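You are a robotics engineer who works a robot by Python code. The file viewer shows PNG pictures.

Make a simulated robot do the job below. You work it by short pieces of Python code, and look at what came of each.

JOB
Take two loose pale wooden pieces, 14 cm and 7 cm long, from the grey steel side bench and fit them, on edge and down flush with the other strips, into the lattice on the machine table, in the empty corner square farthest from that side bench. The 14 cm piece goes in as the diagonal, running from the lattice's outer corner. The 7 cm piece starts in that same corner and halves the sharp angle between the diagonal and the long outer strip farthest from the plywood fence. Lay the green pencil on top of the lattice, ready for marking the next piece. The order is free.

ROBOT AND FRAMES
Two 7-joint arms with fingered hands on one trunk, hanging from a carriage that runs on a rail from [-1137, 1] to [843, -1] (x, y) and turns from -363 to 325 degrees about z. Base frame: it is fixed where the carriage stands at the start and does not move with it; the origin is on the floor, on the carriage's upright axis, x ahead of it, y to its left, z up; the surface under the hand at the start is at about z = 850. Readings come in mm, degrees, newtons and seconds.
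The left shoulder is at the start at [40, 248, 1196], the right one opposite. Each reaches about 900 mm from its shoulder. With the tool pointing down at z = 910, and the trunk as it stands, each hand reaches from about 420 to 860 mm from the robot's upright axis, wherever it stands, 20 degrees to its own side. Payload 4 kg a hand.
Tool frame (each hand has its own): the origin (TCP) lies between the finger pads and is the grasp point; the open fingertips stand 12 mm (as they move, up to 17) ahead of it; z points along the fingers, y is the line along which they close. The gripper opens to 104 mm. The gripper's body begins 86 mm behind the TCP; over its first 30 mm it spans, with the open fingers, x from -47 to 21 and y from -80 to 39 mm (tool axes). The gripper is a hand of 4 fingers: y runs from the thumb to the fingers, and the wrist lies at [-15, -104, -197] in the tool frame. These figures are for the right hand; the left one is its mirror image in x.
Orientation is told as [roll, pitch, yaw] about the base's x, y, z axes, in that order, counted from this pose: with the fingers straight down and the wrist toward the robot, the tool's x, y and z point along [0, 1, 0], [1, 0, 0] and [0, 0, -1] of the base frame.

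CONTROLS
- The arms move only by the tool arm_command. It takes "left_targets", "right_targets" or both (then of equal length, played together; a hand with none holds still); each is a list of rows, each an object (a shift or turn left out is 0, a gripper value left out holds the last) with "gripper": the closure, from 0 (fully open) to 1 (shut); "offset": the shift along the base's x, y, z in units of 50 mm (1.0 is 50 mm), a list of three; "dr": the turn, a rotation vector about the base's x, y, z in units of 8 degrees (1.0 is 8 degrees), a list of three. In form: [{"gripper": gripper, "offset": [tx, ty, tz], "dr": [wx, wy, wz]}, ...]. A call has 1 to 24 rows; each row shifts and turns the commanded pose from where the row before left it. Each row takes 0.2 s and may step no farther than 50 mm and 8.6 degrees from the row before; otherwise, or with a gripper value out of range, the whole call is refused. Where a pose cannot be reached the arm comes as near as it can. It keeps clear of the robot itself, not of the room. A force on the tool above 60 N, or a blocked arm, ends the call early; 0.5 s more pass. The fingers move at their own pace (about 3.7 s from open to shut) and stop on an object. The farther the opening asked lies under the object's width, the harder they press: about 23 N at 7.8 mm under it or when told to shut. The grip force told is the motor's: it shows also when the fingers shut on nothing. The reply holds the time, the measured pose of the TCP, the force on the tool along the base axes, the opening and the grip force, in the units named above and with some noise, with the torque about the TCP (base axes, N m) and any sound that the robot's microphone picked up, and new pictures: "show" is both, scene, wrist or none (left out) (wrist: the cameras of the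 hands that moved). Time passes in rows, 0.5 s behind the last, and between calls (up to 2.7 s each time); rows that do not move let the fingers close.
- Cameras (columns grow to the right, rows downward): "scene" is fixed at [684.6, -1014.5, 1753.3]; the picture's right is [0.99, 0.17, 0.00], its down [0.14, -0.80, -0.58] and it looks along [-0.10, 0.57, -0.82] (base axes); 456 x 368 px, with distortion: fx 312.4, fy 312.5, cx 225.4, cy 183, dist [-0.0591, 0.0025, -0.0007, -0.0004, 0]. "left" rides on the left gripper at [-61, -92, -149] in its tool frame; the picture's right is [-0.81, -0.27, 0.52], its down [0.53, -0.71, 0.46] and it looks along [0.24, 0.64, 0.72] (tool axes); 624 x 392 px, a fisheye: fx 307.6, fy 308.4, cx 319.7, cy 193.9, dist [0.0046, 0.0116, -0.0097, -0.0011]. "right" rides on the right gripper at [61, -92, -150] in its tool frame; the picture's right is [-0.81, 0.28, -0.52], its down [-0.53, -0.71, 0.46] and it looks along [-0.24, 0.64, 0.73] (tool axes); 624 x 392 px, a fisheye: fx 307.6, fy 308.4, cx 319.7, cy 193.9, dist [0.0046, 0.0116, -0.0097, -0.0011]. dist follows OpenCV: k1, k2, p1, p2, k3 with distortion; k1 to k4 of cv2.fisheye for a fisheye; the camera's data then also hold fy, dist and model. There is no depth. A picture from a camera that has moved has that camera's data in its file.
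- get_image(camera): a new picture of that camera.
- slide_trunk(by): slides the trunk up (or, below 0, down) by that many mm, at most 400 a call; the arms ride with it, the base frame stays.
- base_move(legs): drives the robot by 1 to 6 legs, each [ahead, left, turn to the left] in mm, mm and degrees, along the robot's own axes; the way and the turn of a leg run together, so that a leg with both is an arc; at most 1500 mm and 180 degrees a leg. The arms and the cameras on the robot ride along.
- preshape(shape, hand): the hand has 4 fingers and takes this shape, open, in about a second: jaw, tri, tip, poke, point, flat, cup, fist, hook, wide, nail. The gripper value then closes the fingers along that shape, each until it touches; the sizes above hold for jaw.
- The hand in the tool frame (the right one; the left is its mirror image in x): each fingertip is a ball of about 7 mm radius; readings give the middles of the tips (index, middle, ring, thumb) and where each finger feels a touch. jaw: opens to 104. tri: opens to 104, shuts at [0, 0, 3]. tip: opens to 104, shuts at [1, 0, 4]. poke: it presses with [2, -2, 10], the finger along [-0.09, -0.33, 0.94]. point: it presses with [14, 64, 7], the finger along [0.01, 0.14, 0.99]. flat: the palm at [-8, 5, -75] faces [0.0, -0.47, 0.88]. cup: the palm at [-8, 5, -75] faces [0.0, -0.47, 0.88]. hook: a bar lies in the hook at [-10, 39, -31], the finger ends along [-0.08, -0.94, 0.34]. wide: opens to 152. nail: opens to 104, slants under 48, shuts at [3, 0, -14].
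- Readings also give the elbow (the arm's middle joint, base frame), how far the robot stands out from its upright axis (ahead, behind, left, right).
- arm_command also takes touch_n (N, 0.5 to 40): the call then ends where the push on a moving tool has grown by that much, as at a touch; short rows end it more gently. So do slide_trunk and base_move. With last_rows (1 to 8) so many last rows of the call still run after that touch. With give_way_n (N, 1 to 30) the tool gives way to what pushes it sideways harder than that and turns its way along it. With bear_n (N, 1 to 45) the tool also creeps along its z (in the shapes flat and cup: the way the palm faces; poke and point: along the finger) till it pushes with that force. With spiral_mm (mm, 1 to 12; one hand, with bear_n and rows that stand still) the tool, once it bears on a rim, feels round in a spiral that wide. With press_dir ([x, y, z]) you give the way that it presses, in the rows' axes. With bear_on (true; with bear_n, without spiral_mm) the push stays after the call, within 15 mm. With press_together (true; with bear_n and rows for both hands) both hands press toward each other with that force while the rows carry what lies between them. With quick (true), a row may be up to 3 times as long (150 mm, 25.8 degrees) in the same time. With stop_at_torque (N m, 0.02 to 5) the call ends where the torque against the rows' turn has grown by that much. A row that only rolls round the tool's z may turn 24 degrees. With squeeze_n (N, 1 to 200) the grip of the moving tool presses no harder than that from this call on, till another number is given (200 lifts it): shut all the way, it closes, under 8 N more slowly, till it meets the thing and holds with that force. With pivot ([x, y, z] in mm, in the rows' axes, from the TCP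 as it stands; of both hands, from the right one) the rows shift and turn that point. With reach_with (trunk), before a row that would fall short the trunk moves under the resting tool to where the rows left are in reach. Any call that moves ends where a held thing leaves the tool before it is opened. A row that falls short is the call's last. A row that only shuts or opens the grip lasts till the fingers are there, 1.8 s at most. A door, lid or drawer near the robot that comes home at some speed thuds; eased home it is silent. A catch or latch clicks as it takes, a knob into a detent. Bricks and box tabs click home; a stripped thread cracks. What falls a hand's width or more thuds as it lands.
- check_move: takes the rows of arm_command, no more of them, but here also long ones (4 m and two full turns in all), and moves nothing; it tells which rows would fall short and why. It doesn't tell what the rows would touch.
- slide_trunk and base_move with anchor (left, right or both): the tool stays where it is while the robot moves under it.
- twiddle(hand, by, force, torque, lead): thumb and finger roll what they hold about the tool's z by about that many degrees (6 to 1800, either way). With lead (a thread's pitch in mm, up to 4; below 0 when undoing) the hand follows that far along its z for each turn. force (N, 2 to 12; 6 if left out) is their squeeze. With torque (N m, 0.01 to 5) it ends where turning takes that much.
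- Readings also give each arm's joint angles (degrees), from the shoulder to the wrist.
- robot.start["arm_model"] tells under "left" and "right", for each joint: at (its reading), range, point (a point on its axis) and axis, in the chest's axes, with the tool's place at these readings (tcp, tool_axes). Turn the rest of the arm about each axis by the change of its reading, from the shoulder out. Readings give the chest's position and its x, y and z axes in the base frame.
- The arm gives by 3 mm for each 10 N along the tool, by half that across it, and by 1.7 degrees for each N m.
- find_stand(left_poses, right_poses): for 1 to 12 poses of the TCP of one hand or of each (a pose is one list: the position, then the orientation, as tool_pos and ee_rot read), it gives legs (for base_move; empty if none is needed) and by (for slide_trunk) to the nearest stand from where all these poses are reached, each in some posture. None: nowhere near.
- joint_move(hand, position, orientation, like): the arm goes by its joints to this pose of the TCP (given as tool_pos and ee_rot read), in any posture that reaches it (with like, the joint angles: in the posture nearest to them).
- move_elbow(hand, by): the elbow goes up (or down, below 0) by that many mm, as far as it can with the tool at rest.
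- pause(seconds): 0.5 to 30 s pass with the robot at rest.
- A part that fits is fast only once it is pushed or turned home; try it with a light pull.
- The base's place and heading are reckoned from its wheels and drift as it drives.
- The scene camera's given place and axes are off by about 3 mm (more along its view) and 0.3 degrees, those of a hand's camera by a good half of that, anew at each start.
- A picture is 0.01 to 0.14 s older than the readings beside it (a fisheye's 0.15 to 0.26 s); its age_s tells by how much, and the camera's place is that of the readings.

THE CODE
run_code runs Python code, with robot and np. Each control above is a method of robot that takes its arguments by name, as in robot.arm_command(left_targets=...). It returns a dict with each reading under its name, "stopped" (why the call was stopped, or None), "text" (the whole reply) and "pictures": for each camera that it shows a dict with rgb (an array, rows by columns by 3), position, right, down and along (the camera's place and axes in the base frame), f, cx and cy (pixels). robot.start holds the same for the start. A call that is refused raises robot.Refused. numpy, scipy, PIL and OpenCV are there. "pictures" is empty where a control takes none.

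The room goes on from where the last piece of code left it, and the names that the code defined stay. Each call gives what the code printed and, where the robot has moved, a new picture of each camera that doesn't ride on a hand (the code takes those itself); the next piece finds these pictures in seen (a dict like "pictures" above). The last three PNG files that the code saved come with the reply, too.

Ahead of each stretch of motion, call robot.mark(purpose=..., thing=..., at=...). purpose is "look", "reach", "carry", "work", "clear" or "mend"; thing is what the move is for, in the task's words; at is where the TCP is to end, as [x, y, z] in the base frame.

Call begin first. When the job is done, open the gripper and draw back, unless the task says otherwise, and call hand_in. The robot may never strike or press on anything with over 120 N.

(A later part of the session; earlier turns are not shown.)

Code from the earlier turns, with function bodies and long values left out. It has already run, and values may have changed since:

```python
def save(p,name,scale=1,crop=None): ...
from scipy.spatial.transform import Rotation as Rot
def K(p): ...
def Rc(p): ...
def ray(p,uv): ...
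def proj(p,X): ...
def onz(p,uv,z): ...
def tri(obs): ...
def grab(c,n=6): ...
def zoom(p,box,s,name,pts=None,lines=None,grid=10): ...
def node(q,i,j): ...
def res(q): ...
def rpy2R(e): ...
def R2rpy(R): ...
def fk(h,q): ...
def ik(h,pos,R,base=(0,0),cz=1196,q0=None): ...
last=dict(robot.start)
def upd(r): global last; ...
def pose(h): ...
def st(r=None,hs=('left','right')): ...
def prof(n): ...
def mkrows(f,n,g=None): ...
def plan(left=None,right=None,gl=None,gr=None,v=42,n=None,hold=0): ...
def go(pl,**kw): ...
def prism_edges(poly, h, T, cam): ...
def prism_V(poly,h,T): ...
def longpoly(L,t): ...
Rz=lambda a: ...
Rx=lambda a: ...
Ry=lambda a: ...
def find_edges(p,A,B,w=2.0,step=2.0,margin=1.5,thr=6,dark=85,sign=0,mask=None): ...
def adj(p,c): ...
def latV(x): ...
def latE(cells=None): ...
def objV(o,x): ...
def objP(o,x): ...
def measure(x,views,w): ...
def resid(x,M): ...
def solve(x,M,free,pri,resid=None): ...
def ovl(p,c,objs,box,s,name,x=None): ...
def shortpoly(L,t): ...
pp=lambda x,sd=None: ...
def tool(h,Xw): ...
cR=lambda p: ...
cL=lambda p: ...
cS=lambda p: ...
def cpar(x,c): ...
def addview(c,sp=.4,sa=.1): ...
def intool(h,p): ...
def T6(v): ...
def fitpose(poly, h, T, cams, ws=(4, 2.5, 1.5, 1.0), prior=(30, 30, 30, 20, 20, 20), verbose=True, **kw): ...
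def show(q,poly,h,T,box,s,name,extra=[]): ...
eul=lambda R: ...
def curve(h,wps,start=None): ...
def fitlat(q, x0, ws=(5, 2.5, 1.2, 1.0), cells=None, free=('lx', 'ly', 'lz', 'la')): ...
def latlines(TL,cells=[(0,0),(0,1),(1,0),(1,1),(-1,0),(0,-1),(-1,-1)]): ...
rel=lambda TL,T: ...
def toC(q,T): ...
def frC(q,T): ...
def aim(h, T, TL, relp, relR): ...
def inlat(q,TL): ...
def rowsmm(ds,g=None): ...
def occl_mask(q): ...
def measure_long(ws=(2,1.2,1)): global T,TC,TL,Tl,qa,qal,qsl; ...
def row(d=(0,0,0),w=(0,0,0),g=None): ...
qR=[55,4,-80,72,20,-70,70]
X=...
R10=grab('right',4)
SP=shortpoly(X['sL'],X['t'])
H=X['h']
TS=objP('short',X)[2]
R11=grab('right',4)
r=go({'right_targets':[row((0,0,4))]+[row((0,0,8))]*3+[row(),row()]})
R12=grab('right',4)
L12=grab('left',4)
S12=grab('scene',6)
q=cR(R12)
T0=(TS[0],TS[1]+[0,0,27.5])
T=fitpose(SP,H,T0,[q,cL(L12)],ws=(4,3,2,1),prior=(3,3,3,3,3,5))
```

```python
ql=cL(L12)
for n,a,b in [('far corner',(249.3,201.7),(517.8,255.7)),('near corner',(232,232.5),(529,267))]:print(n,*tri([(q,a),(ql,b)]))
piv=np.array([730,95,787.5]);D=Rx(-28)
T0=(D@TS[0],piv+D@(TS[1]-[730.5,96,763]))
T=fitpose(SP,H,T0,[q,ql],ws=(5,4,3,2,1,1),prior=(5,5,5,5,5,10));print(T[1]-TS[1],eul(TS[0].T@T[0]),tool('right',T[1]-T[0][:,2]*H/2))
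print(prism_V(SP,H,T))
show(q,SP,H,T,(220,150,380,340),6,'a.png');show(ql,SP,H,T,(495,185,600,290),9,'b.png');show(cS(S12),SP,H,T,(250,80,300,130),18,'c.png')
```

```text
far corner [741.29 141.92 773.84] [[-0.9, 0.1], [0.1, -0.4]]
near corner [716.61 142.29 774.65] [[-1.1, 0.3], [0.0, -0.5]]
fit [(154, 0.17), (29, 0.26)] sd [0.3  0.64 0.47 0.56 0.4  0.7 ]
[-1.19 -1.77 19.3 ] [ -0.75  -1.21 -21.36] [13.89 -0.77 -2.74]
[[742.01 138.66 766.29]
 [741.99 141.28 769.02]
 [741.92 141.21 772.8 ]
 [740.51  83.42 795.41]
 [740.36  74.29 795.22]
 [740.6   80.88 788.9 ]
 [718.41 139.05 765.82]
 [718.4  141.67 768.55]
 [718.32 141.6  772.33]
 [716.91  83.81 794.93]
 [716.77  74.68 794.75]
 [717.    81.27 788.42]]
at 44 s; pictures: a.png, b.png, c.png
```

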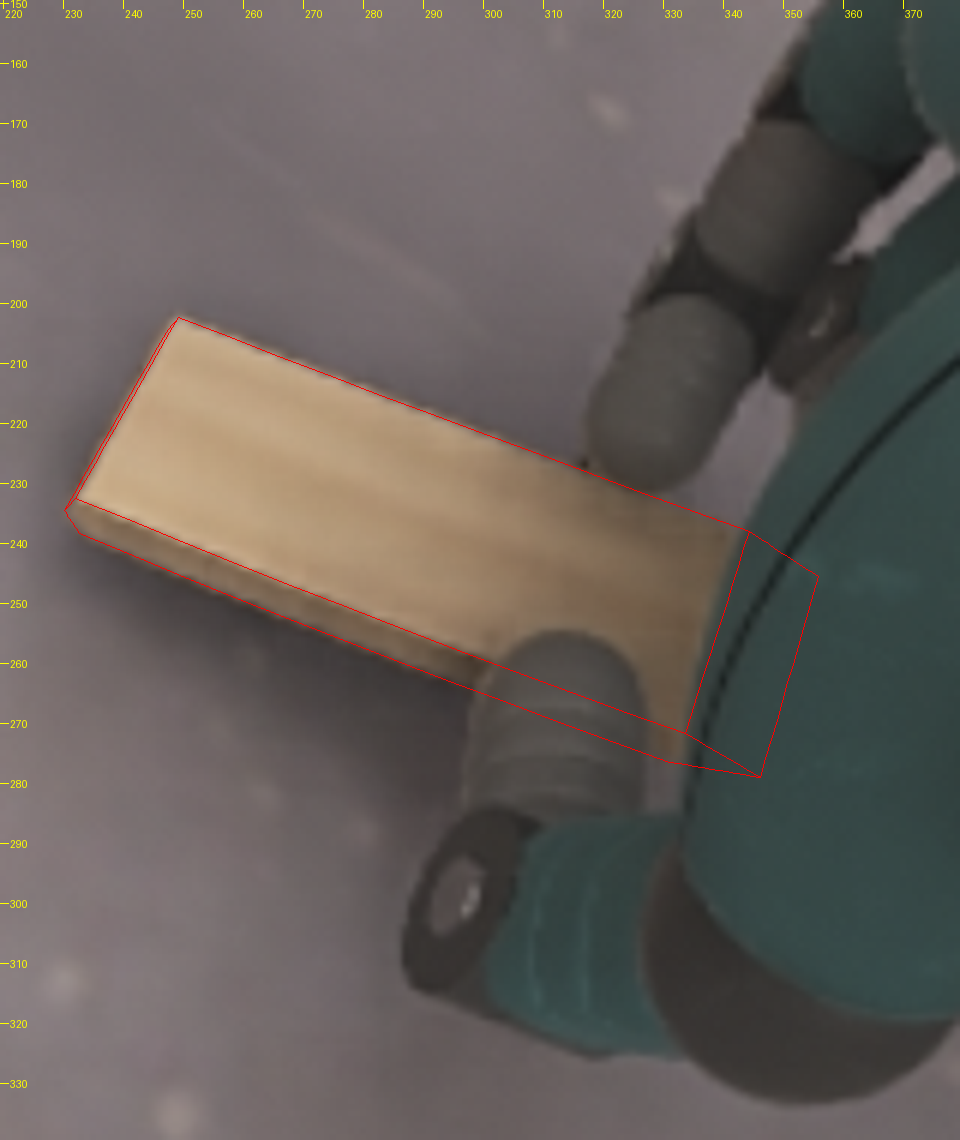

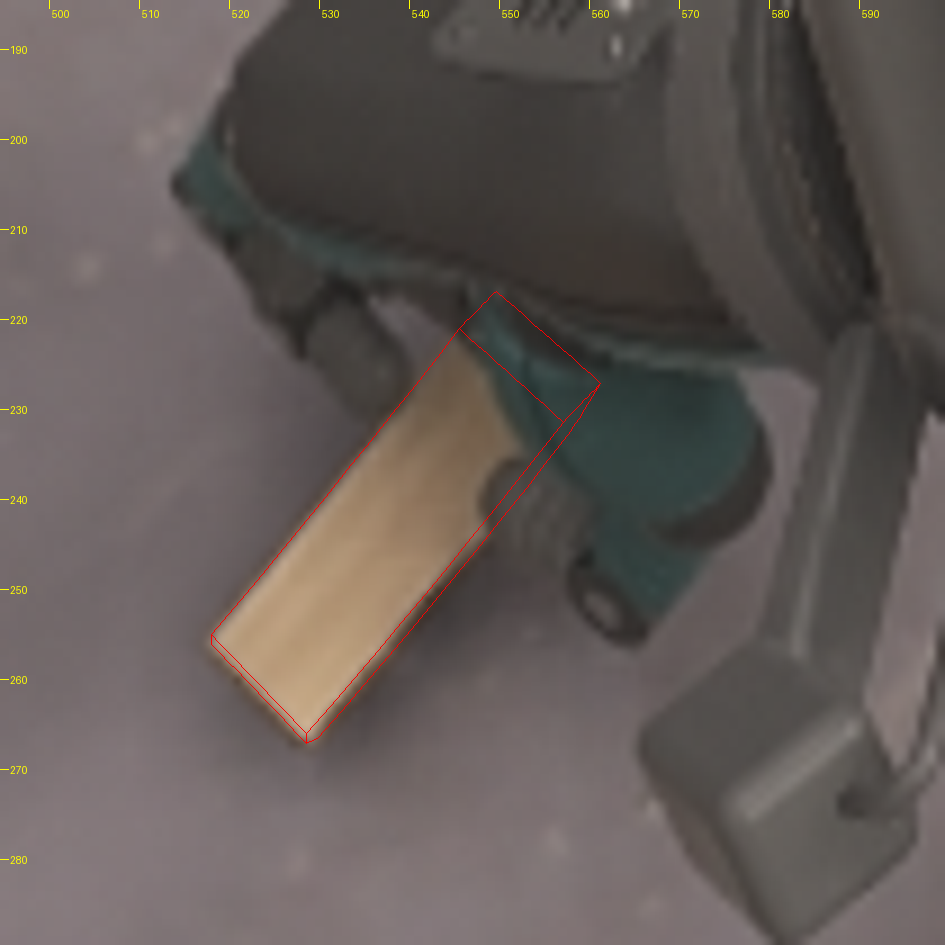

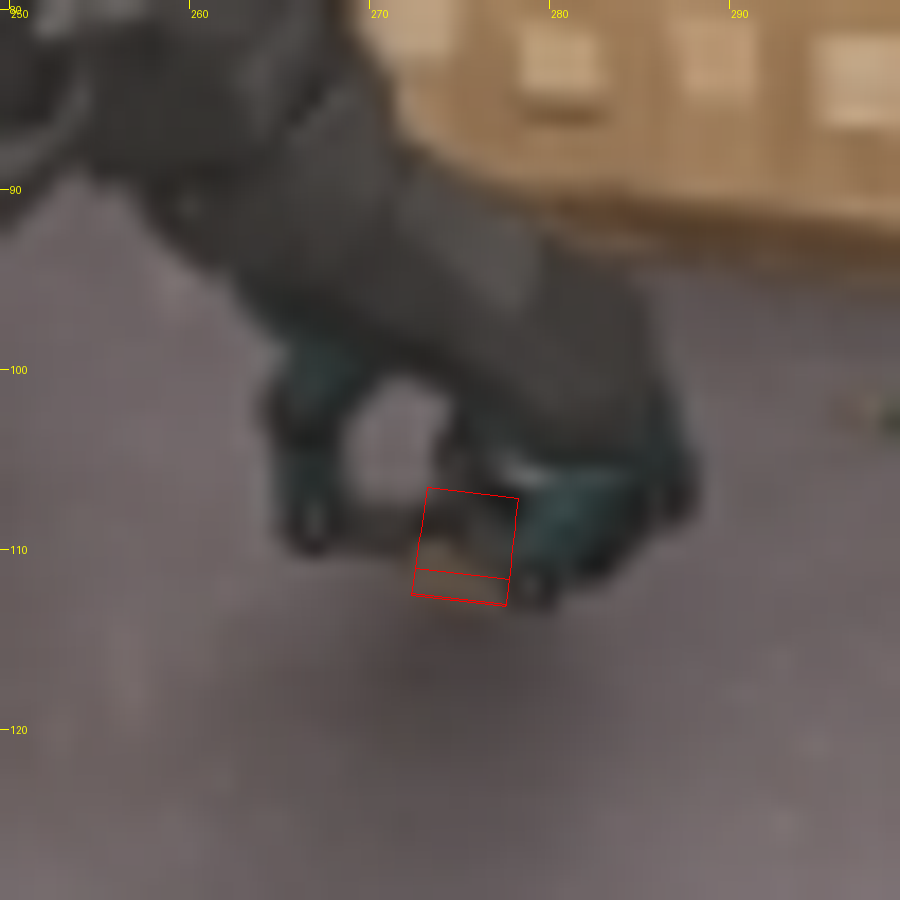

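```python
r=upd(robot.pause(seconds=1.0));st(r,['right']);print(r['right_fingertips'])
R13=grab('right',4);L13=grab('left',4);TCs=toC(q,T);q=cR(R13);ql=cL(L13)
T=fitpose(SP,H,frC(q,TCs),[q,ql],ws=(5,4,3,2,1,1),prior=(5,5,5,5,5,10));print(T[1]-TS[1],eul(TS[0].T@T[0]),tool('right',T[1]-T[0][:,2]*H/2))
show(q,SP,H,frC(q,TCs),(220,150,380,340),6,'a.png')
```

```text
t 44.7 stopped None base [147.7, -1.5, 0.1] chest [150.3, -0.5, 1195.2]
  right tool_pos=[730.2, 93.9, 778.9] ee_rot=[0.2, 0.0, -0.2] contact_force=[0.1, 0.9, -0.6] torque=[0.0, 0.0, -0.01] width=18.4 grasp_force=5.0 joint angles=[50.1, 0.8, -71.5, 70.6, 13.3, -74.5, 67.7] elbow=[442.8, -223.3, 996.9]
  > left_mean force: [-0.16, -0.31, 0.09]
  > right_mean force: [0.31, 0.08, -0.18]
  > right_touch: [[-1.0, 11.3, -8.4], -, -, [-0.9, -11.7, -7.7]]
[[3.0, 15.7, -13.1], [-9.4, -2.7, -57.2], [-24.5, -6.0, -64.0], [3.0, -18.5, -15.4]]
fit [(150, 0.18), (29, 0.17)] sd [0.22 0.59 0.39 0.51 0.39 0.71]
[-1.45 -2.02 19.65] [ -0.42  -1.19 -21.41] [13.86 -1.13 -3.35]
at 45 s; pictures: scene, a.png
```

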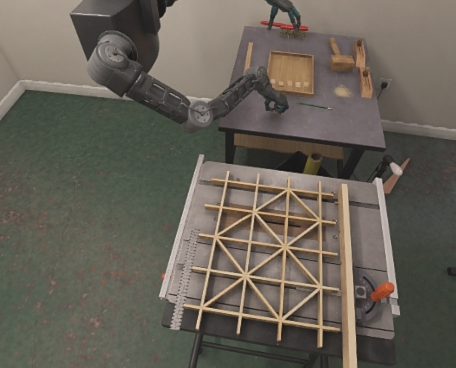

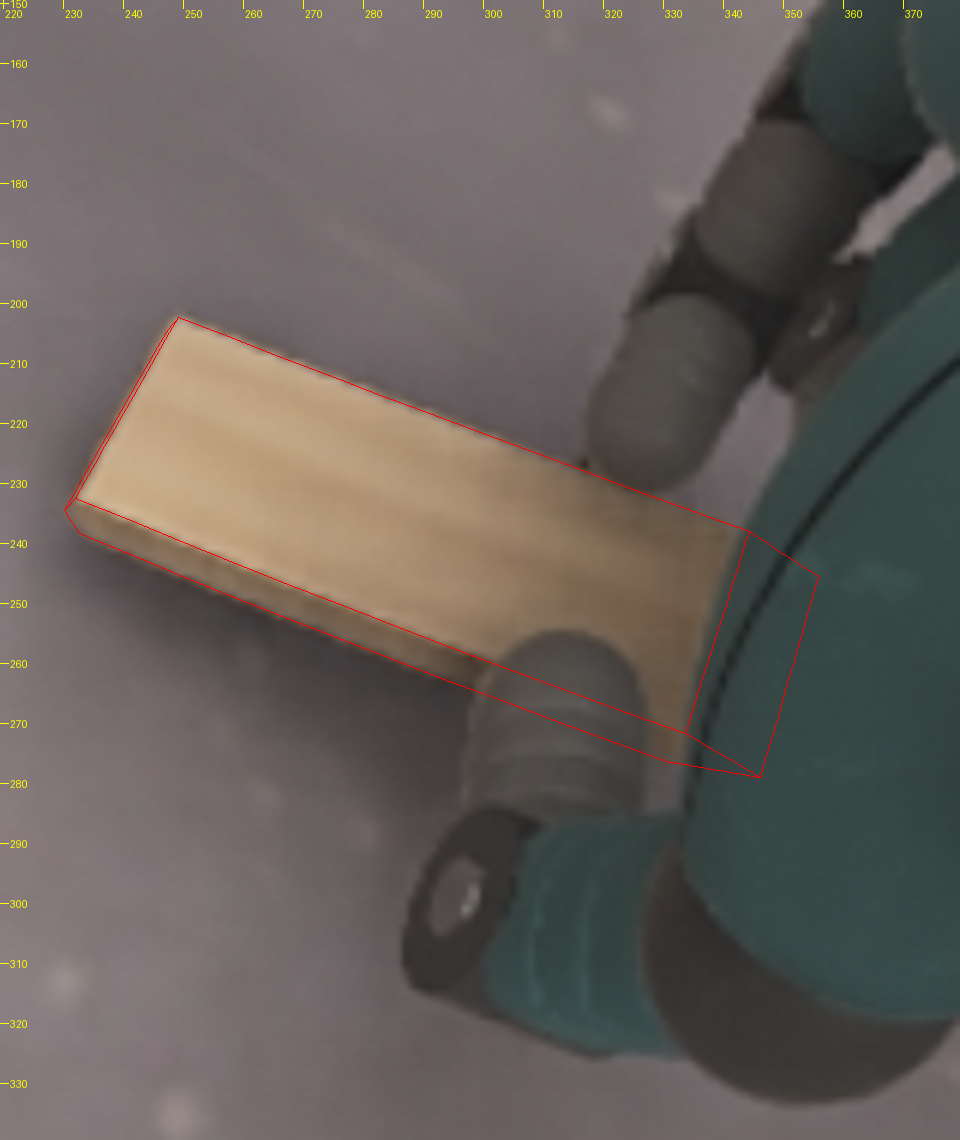

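```python
p,R=pose('right');THs=(R.T@T[0],R.T@(T[1]-p));TCs=toC(q,T)
PHI=15;SG=62.5;DEP=4.8
def lgrasp(T,back=0,tip=(-1,0,3.5)):
    Rl=T[0]@Ry(-PHI);pt=T[1]+T[0]@[SG-X['sL']/2,0,-H+DEP];return pt-Rl@(np.array(tip)+[0,0,back]),Rl
pr=np.array([725,80,885.]);Rr=rpy2R((18,32,0));Th=(Rr@THs[0],pr+Rr@THs[1])
pl_,Rl=lgrasp(Th);print(pl_,R2rpy(Rl))
print(ik('right',pr,Rr,(150,0),q0=qR),ik('left',pl_,Rl,(150,0),q0=[35,30,-50,100,90,30,-50]))
# rough capsule models (right-hand coordinates)
nailC={'idx':([(3,16,-13),(4,31,-19),(7,50,-38),(10,28,-76)],8),'th':([(3,-18,-15),(3,-47,-22),(4,-42,-55),(0,-30,-100)],10.5),'palm':([(5,25,-80),(0,-40,-125)],22),'cam':([(61,-92,-150),(70,-100,-170)],28),'wr':([(-15,-60,-140),(-15,-104,-197)],50)}
tipC={'idx':([(1,20,4),(4,29,-8),(8,37,-34),(10,28,-76)],8),'th':([(0,-20,3),(2,-35,-24),(4,-38,-57),(0,-30,-100)],10.5),'palm':nailC['palm'],'cam':nailC['cam'],'wr':nailC['wr']}
def pts(C,p,R,m):
    o={}
    for k,(P,r_) in C.items():
        P=np.array(P,float)*[m,1,1];Q_=np.concatenate([np.linspace(a,b,12) for a,b in zip(P,P[1:])]);o[k]=(Q_@R.T+p,r_)
    return o
from scipy.spatial.distance import cdist
A=pts(nailC,pr,Rr,1);B=pts(tipC,pl_,Rl,-1)
print(sorted([(round(cdist(a[0],b[0]).min()-a[1]-b[1]),i,j) for i,a in A.items() for j,b in B.items()])[:5],'lowest left',min(b[0][:,2].min()-b[1] for b in B.values()))
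pre,_=lgrasp(Th,40);via,_=lgrasp(Th,90);via=via+[0,50,20]
pl=plan(right=[((729,92,820),(3,5,0)),(pr,Rr)],left=[(via,Rl),(pre,Rl)],gl=1-24/104,n=16,hold=2)
print(pre,via,robot.check_move(**pl)['text'])
```

```text
[718.88 120.67 895.42] [-21.92 -58.27   6.89]
(array([ 76.,   8., -83.,  63.,  78., -72.,  64.]), 0.0, array([ 506., -264., 1118.]), array([ 733.,    5., 1096.])) (array([  2.,  31., -35., 110., 107.,  29., -72.]), 0.0, array([225., 399., 909.]), array([504., 183., 900.]))
[(26, 'th', 'idx'), (30, 'th', 'th'), (33, 'idx', 'idx'), (35, 'idx', 'th'), (44, 'th', 'palm')] lowest left 850.1284303759302
[685.75 131.72 914.94] [644.35 195.52 959.33] every row is in reach
left fingertips at the last pose, as now bent (base frame): [[718.0, 130.0, 965.0], [723.0, 146.0, 962.0], [723.0, 164.0, 961.0], [657.0, 128.0, 864.0]]
right fingertips at the last pose, as now bent (base frame): [[745.0, 79.0, 888.0], [750.0, 54.0, 931.0], [748.0, 37.0, 934.0], [718.0, 79.0, 908.0]]
at 45 s; pictures: scene
```

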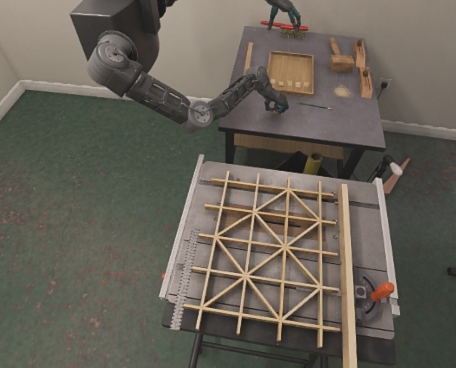

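```python
def mkplan():
    a=plan(right=[((729,92,820),(3,5,0)),(pr,Rr)],n=12,hold=8);b=plan(left=[(via+[0,15,-10],Rl),(pre,Rl)],gl=1-24/104,n=18,hold=2);return {**a,**b}
def simulate(pl,CR=nailC,CL=tipC):
    S={h:list(pose(h)) for h in ('left','right')};out=[]
    for i in range(len(next(iter(pl.values())))):
        for h in S:
            if h+'_targets' in pl:
                w=pl[h+'_targets'][i];S[h][0]=S[h][0]+50*np.array(w.get('offset',[0,0,0]));S[h][1]=Rot.from_rotvec(np.radians(8*np.array(w.get('dr',[0,0,0.])))).as_matrix()@S[h][1]
        A=pts(CR,*S['right'],1);B=pts(CL,*S['left'],-1)
        out.append(min((round(cdist(a[0],b[0]).min()-a[1]-b[1]),i_,j) for i_,a in A.items() for j,b in B.items()))
    return out
pl=mkplan();sm=simulate(pl);print(sm)
if min(s[0] for s in sm)>20:
    robot.mark(purpose='carry',thing='7 cm wooden piece',at=pl_.round(0).tolist())
    r=upd(robot.preshape(shape='tip',hand='left'));print(r['left_fingertips'])
    r=go(mkplan());print(r['left_fingertips'],r['right_fingertips'])
    R14=grab('right',4);L14=grab('left',4);save(R14,'r.png',2);save(L14,'l.png',2)
```

```text
[(145, 'cam', 'th'), (127, 'cam', 'th'), (113, 'cam', 'th'), (109, 'cam', 'th'), (106, 'cam', 'idx'), (105, 'cam', 'idx'), (109, 'cam', 'idx'), (117, 'cam', 'idx'), (124, 'cam', 'idx'), (132, 'cam', 'idx'), (138, 'cam', 'idx'), (137, 'cam', 'idx'), (126, 'th', 'th'), (105, 'th', 'idx'), (81, 'th', 'idx'), (58, 'th', 'idx'), (42, 'th', 'idx'), (36, 'th', 'idx'), (36, 'th', 'idx'), (36, 'th', 'idx')]
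[[-0.1, 58.2, 2.3], [9.9, -2.9, -44.9], [25.5, -8.1, -50.9], [-0.5, -59.8, 2.5]]
t 49.8 stopped None base [147.7, -1.5, 0.1] chest [149.6, 0.2, 1197.1]
  right tool_pos=[724.9, 81.8, 886.0] ee_rot=[18.2, 31.9, 0.1] contact_force=[0.2, -0.3, 0.0] torque=[-0.03, -0.02, 0.01] width=18.6 grasp_force=5.1 joint angles=[56.6, -0.4, -49.2, 63.2, 46.3, -89.2, 55.4] elbow=[469.0, -226.1, 1033.8]
  left tool_pos=[686.8, 133.0, 915.0] ee_rot=[-21.9, -58.1, 7.0] contact_force=[0.2, -1.0, 0.6] torque=[0.01, 0.0, -0.03] width=21.6 grasp_force=0.0 joint angles=[17.1, 49.8, -57.8, 118.7, -64.8, -49.6, 115.8] elbow=[272.5, 481.7, 981.4]
  > left_mean force: [0.06, 0.29, -0.38]
  > right_mean force: [0.03, -0.05, -0.05]
  > right_touch: [[-1.1, 10.4, -8.2], -, -, [-1.2, -11.8, -6.6]]
[[-0.4, 17.2, 4.1], [9.4, -2.9, -46.0], [25.7, -7.8, -55.6], [-0.6, -19.7, 2.6]] [[3.1, 16.2, -14.4], [-9.4, -2.7, -57.2], [-25.0, -5.0, -63.9], [3.0, -18.5, -15.4]]
at 50 s; pictures: scene, r.png, l.png
```

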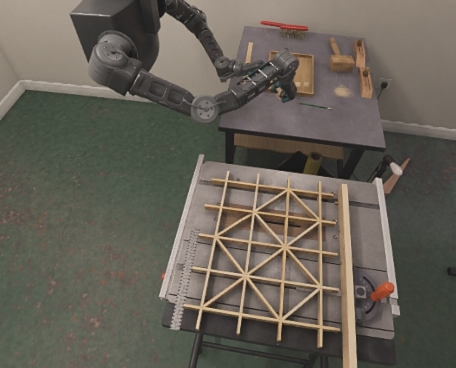

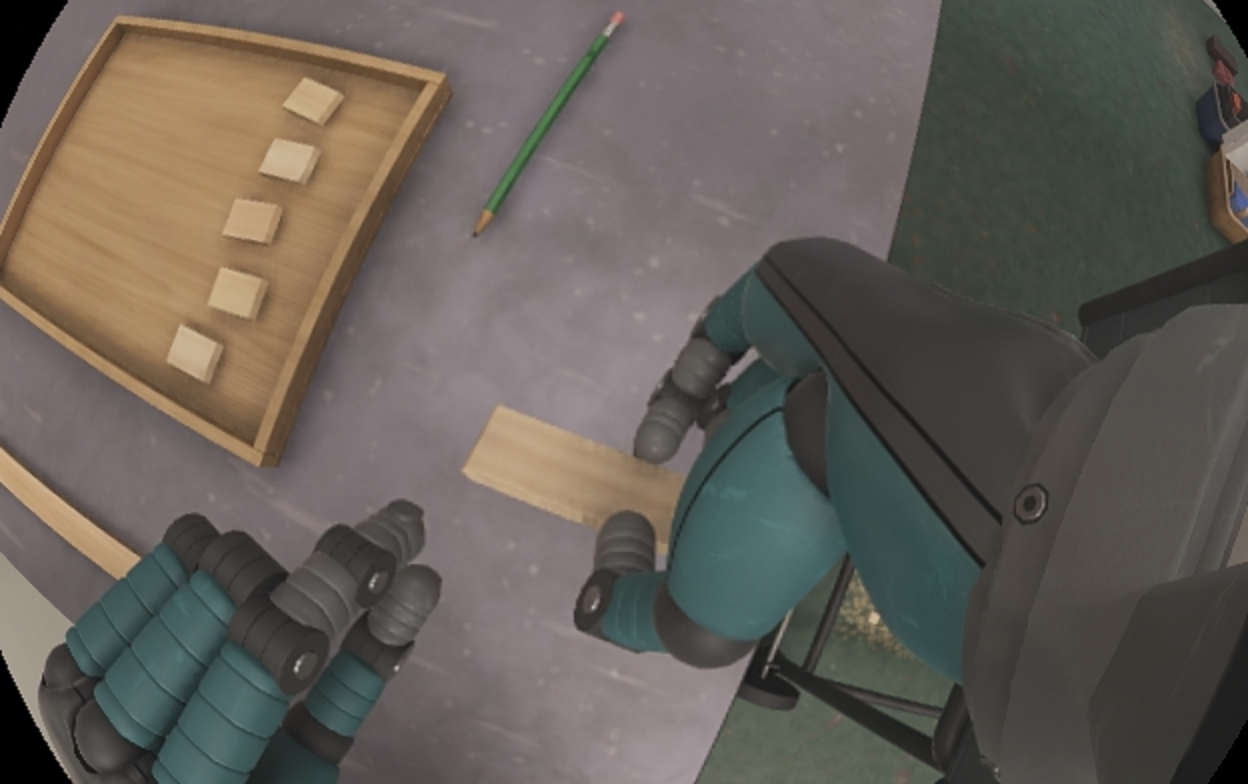

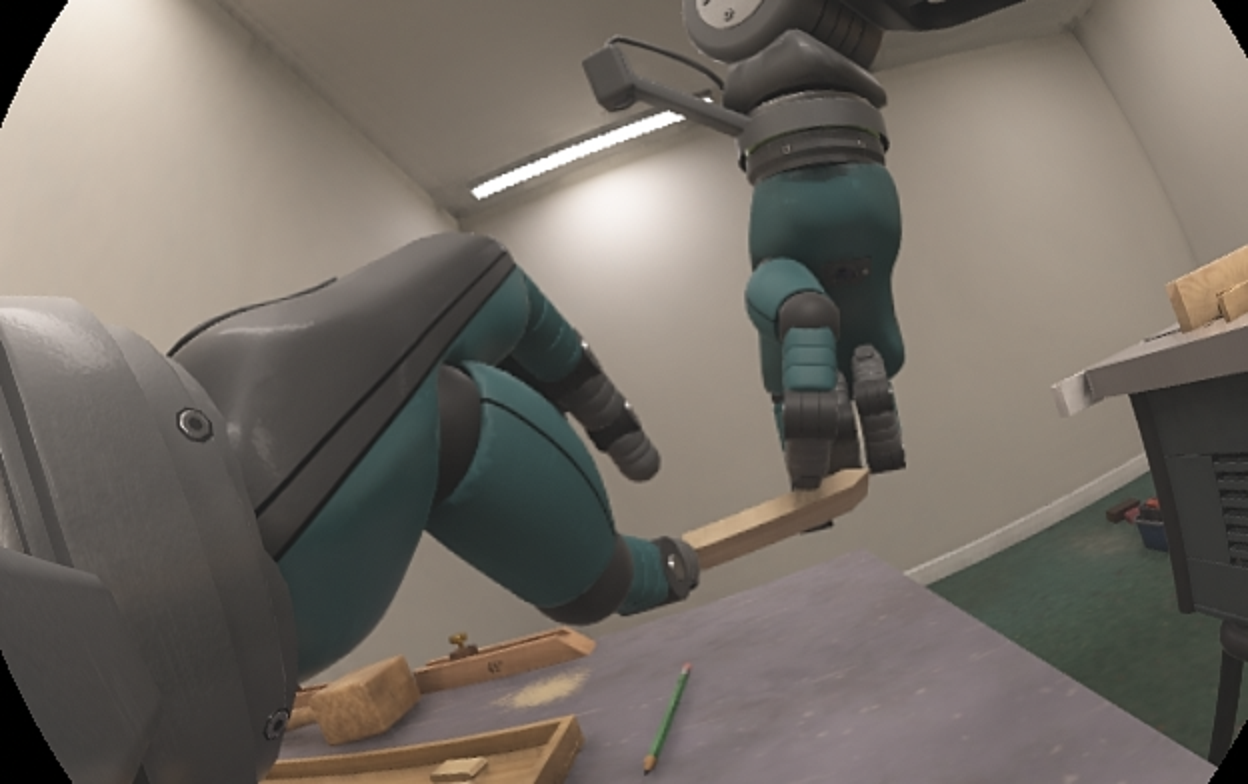

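```python
q=cR(R14);ql=cL(L14)
T0=frC(q,TCs);print('unchanged',T0[1],eul(T0[0]))
def tipsW(h):
    p,R=pose(h);return np.array(last[h+'_fingertips'])@R.T+p
def circ(q,c_,r_=7):
    d=c_-q['position'];d/=np.linalg.norm(d);a=np.cross(d,[0,0,1.]);a/=np.linalg.norm(a);b=np.cross(d,a);P=[c_+r_*(a*np.cos(t)+b*np.sin(t)) for t in np.linspace(0,2*np.pi,17)]
    return [(u,v,'cyan') for u,v in zip(P,P[1:])]
T=fitpose(SP,H,T0,[q,ql],ws=(3,2,1,1),prior=(3,3,3,5,3,5),dark=60);print(T[1],eul(T[0]),eul(T0[0].T@T[0]))
def both(T,bq=(160,185,360,340),bl=(280,160,470,320)):
    ex=lambda q:sum([circ(q,tipsW(h)[i]) for h in('left','right') for i in (0,3)],[])
    show(q,SP,H,T,bq,6,'a.png',extra=ex(q));show(ql,SP,H,T,bl,6,'b.png',extra=ex(ql))
both(T)
g_,Rg=lgrasp(T,tip=(-.5,-1,3.4));print(g_,R2rpy(Rg),tool('left',g_))
```

```text
unchanged [738.57  94.76 885.02] [121.38   3.36  90.98]
fit [(187, 0.25), (154, 0.14)] sd [0.07 0.06 0.04 0.19 0.12 0.11]
[738.81  94.72 885.95] [119.     1.85  90.67] [-2.37  0.53  1.45]
[719.76 122.74 896.56] [-18.81 -60.95   4.01] [ 0.43  0.97 39.12]
at 50 s; pictures: a.png, b.png
```

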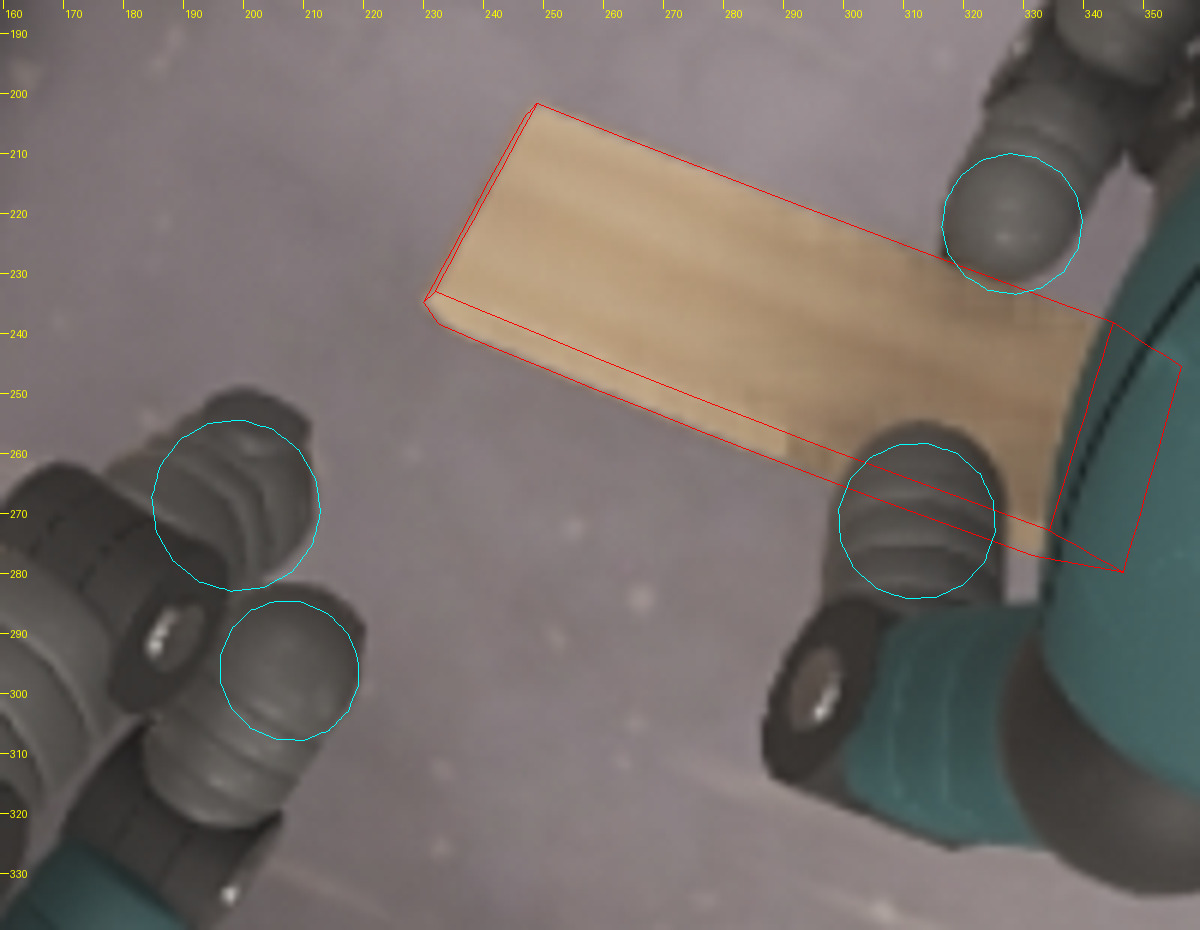

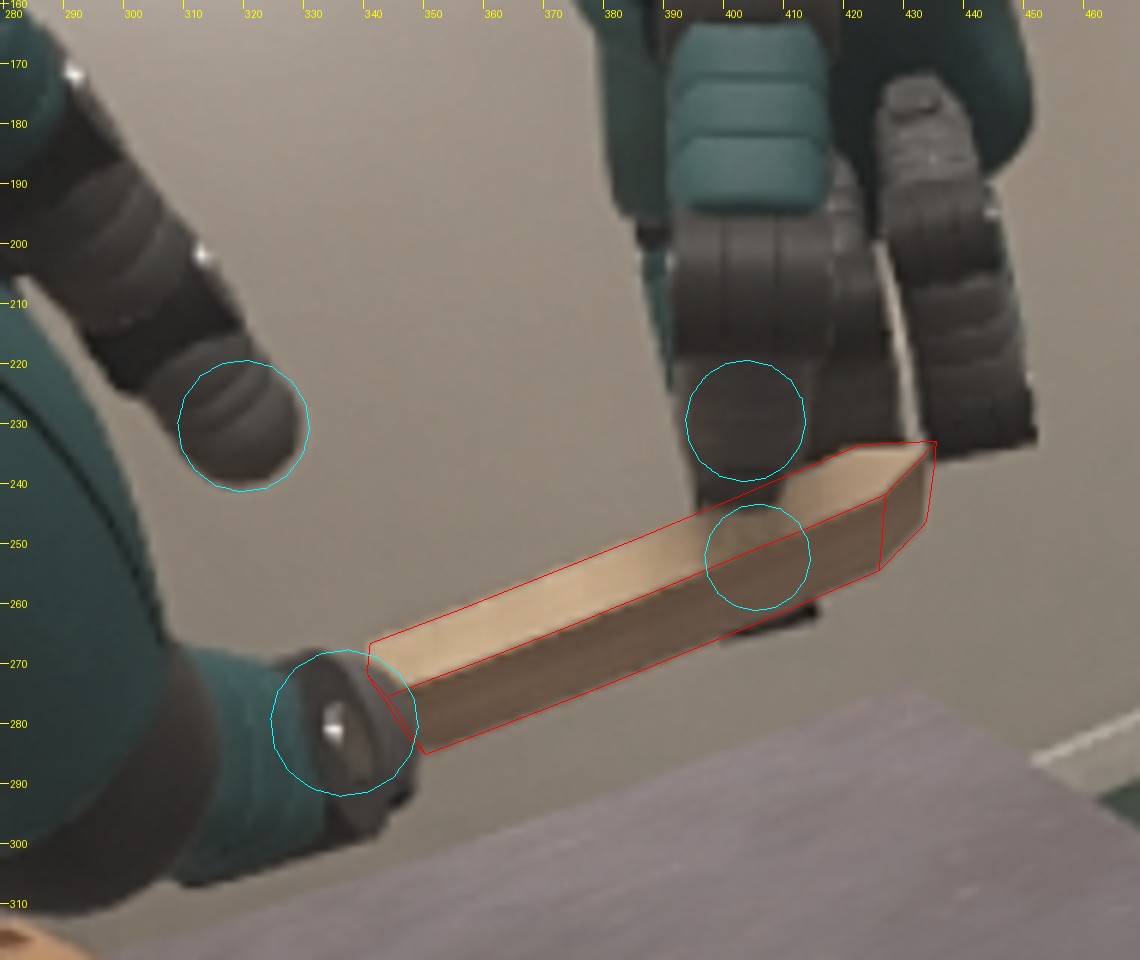

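```python
T=(T[0]@Rx(.8),T[1]);TCs=toC(q,T)
DEP=5.0;SG=62
g_,Rg=lgrasp(T,tip=(-.5,-1,3.4))
r=go(plan(left=[(g_,Rg)],v=11,hold=2))
R15=grab('right',4);L15=grab('left',4);q=cR(R15);ql=cL(L15)
T0=frC(q,TCs);T=fitpose(SP,H,T0,[q,ql],ws=(3,2,1,1),prior=(3,3,3,5,3,5),dark=60);print(T[1],eul(T[0]),eul(T0[0].T@T[0]))
def inpiece(T,W): return (W-T[1])@T[0]+[X['sL']/2,0,H]
print('left tips in piece (s,n,depth)',inpiece(T,tipsW('left')[[0,3]]));both(T)
```

```text
t 51.5 stopped None base [147.7, -1.5, 0.1] chest [149.6, 0.3, 1197.4]
  left tool_pos=[720.3, 123.2, 897.0] ee_rot=[-18.9, -60.4, 4.1] contact_force=[0.4, 0.2, 0.2] torque=[-0.01, 0.0, -0.02] width=21.6 grasp_force=0.1 joint angles=[20.7, 44.7, -59.4, 109.7, -69.6, -47.1, 118.9] elbow=[291.3, 459.2, 967.9]
  > left_mean force: [-0.05, 0.43, 0.32]
  > right_mean force: [0.39, -0.1, -0.45]
  > right_touch: [[-0.4, 11.3, -8.4], -, -, [-1.3, -11.6, -6.5]]
fit [(138, 0.24), (170, 0.13)] sd [0.13 0.07 0.04 0.19 0.12 0.1 ]
[738.85  94.32 885.18] [119.24   1.74  90.67] [-0.56  0.05  0.1 ]
left tips in piece (s,n,depth) [[ 63.31  19.37   5.45]
 [ 63.39 -17.52   3.76]]
at 52 s; pictures: scene, a.png, b.png
```

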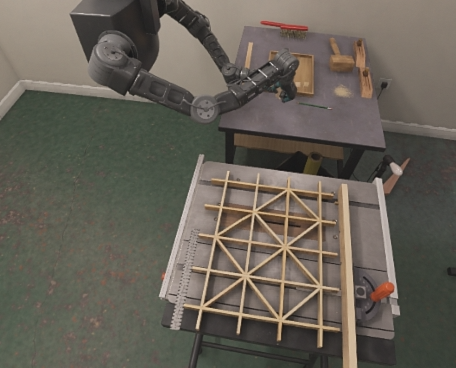

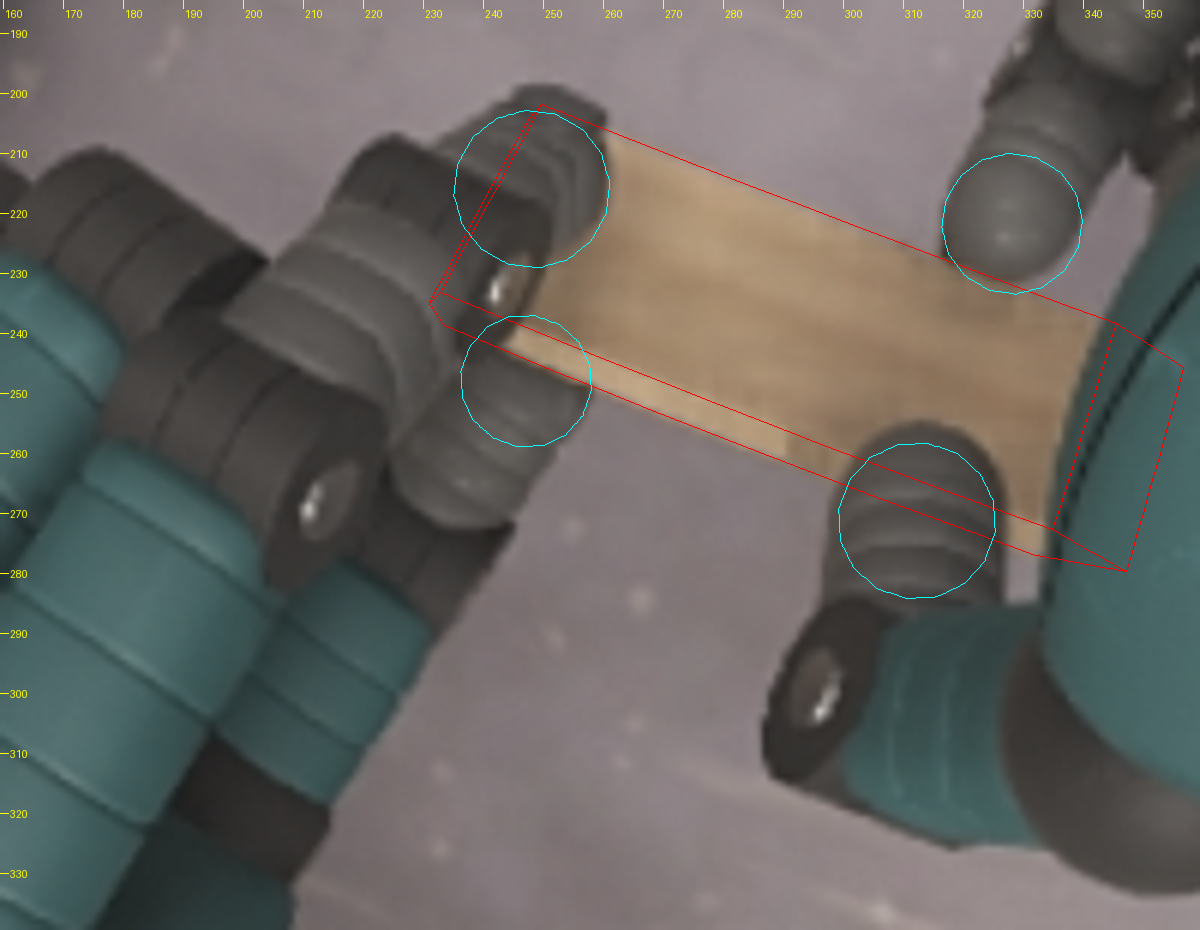

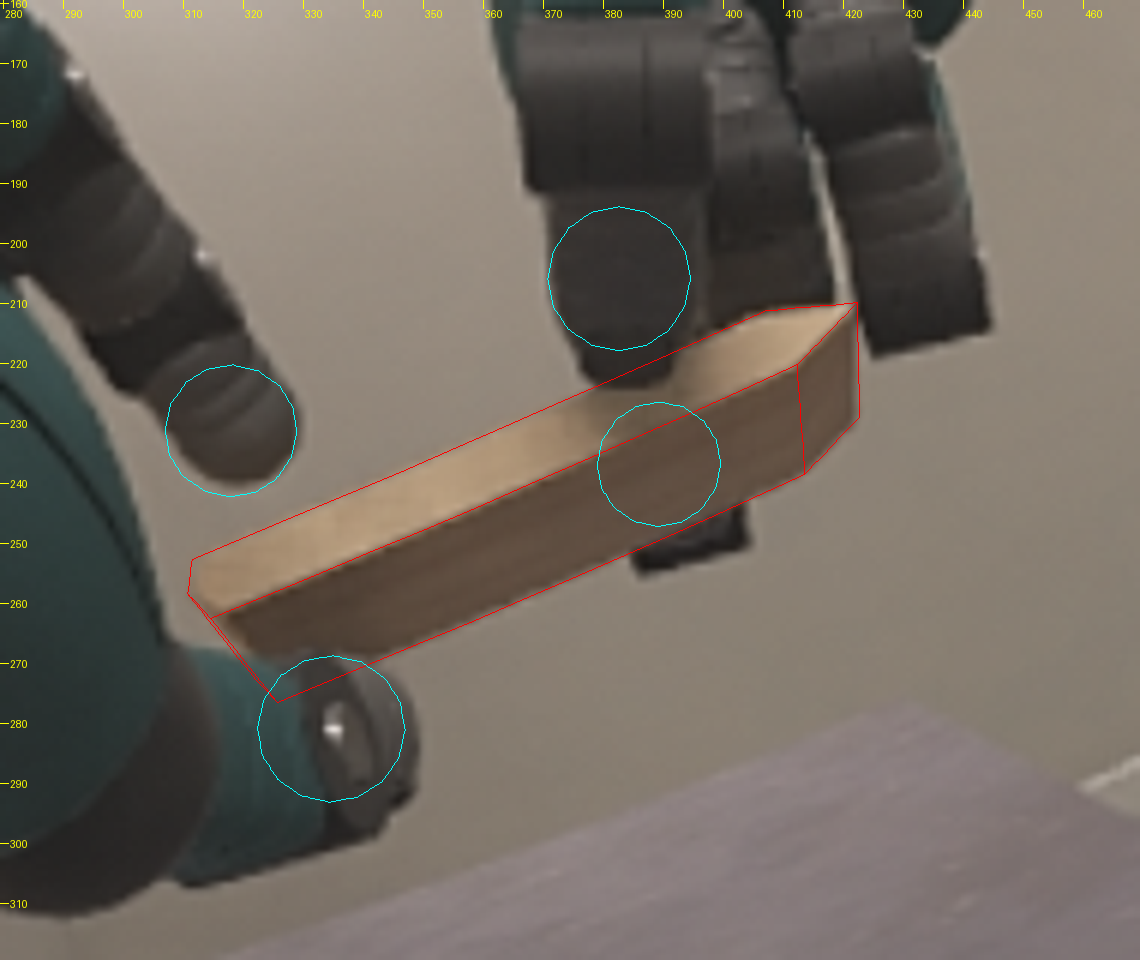

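```python
d=T[0]@np.array([-1.3,-1.2,1.2])
r=go({'left_targets':[row(d),row(),row(g=1.0),row(),row(),row()]},squeeze_n=7.5);st(r,['right']);print(r['left_fingertips'],r['right_fingertips'])
R16=grab('right',4);L16=grab('left',4);TCs=toC(q,T);q=cR(R16);ql=cL(L16)
T0=frC(q,TCs);T=fitpose(SP,H,T0,[q,ql],ws=(4,3,2,1,1),prior=(3,3,3,5,3,5),dark=60);print(T[1],eul(T[0]),eul(T0[0].T@T[0]))
print('left tips in piece (s,n,depth)',inpiece(T,tipsW('left')[[0,3]]));both(T)
```

```text
t 53.6 stopped None base [147.7, -1.5, 0.1] chest [149.6, 0.2, 1197.4]
  left tool_pos=[719.7, 121.8, 896.2] ee_rot=[-18.9, -60.4, 4.2] contact_force=[0.8, -0.1, -0.1] torque=[-0.01, -0.03, 0.02] width=2.7 grasp_force=7.6 joint angles=[20.7, 44.3, -59.5, 109.3, -69.8, -47.1, 118.9] elbow=[295.0, 457.1, 966.1]
  > left_mean force: [0.21, 0.16, 0.02]
  > left_touch: [[-1.3, 2.2, 3.5], -, -, [-0.1, -5.1, 3.3]]
  > right_mean force: [-0.13, -0.06, 0.13]
  > right_touch: [[-1.1, 10.7, -9.1], -, -, [-0.7, -11.8, -6.6]]
t 53.6 stopped None base [147.7, -1.5, 0.1] chest [149.6, 0.2, 1197.4]
  right tool_pos=[724.8, 81.8, 885.9] ee_rot=[18.4, 31.9, 0.1] contact_force=[-0.7, -0.9, 0.0] torque=[0.01, 0.0, 0.0] width=17.5 grasp_force=5.3 joint angles=[56.6, -0.4, -49.2, 63.2, 46.3, -89.2, 55.3] elbow=[469.0, -226.1, 1033.8]
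  > left_mean force: [0.21, 0.16, 0.02]
  > left_touch: [[-1.3, 2.2, 3.5], -, -, [-0.1, -5.1, 3.3]]
  > right_mean force: [-0.13, -0.06, 0.13]
  > right_touch: [[-1.1, 10.7, -9.1], -, -, [-0.7, -11.8, -6.6]]
[[-1.7, 5.6, 4.9], [8.9, -3.4, -54.7], [25.3, -7.0, -62.2], [0.5, -11.3, 3.0]] [[3.4, 16.1, -13.0], [-9.4, -2.7, -57.2], [-25.0, -5.0, -63.9], [3.2, -17.3, -13.9]]
fit [(153, 0.19), (125, 0.13)] sd [0.09 0.08 0.04 0.21 0.12 0.11]
[738.22  95.05 884.04] [120.48   2.54  90.35] [ 1.25 -0.69 -0.55]
left tips in piece (s,n,depth) [[59.39  7.84  5.26]
 [62.08 -9.06  4.24]]
at 54 s; pictures: scene, a.png, b.png
```

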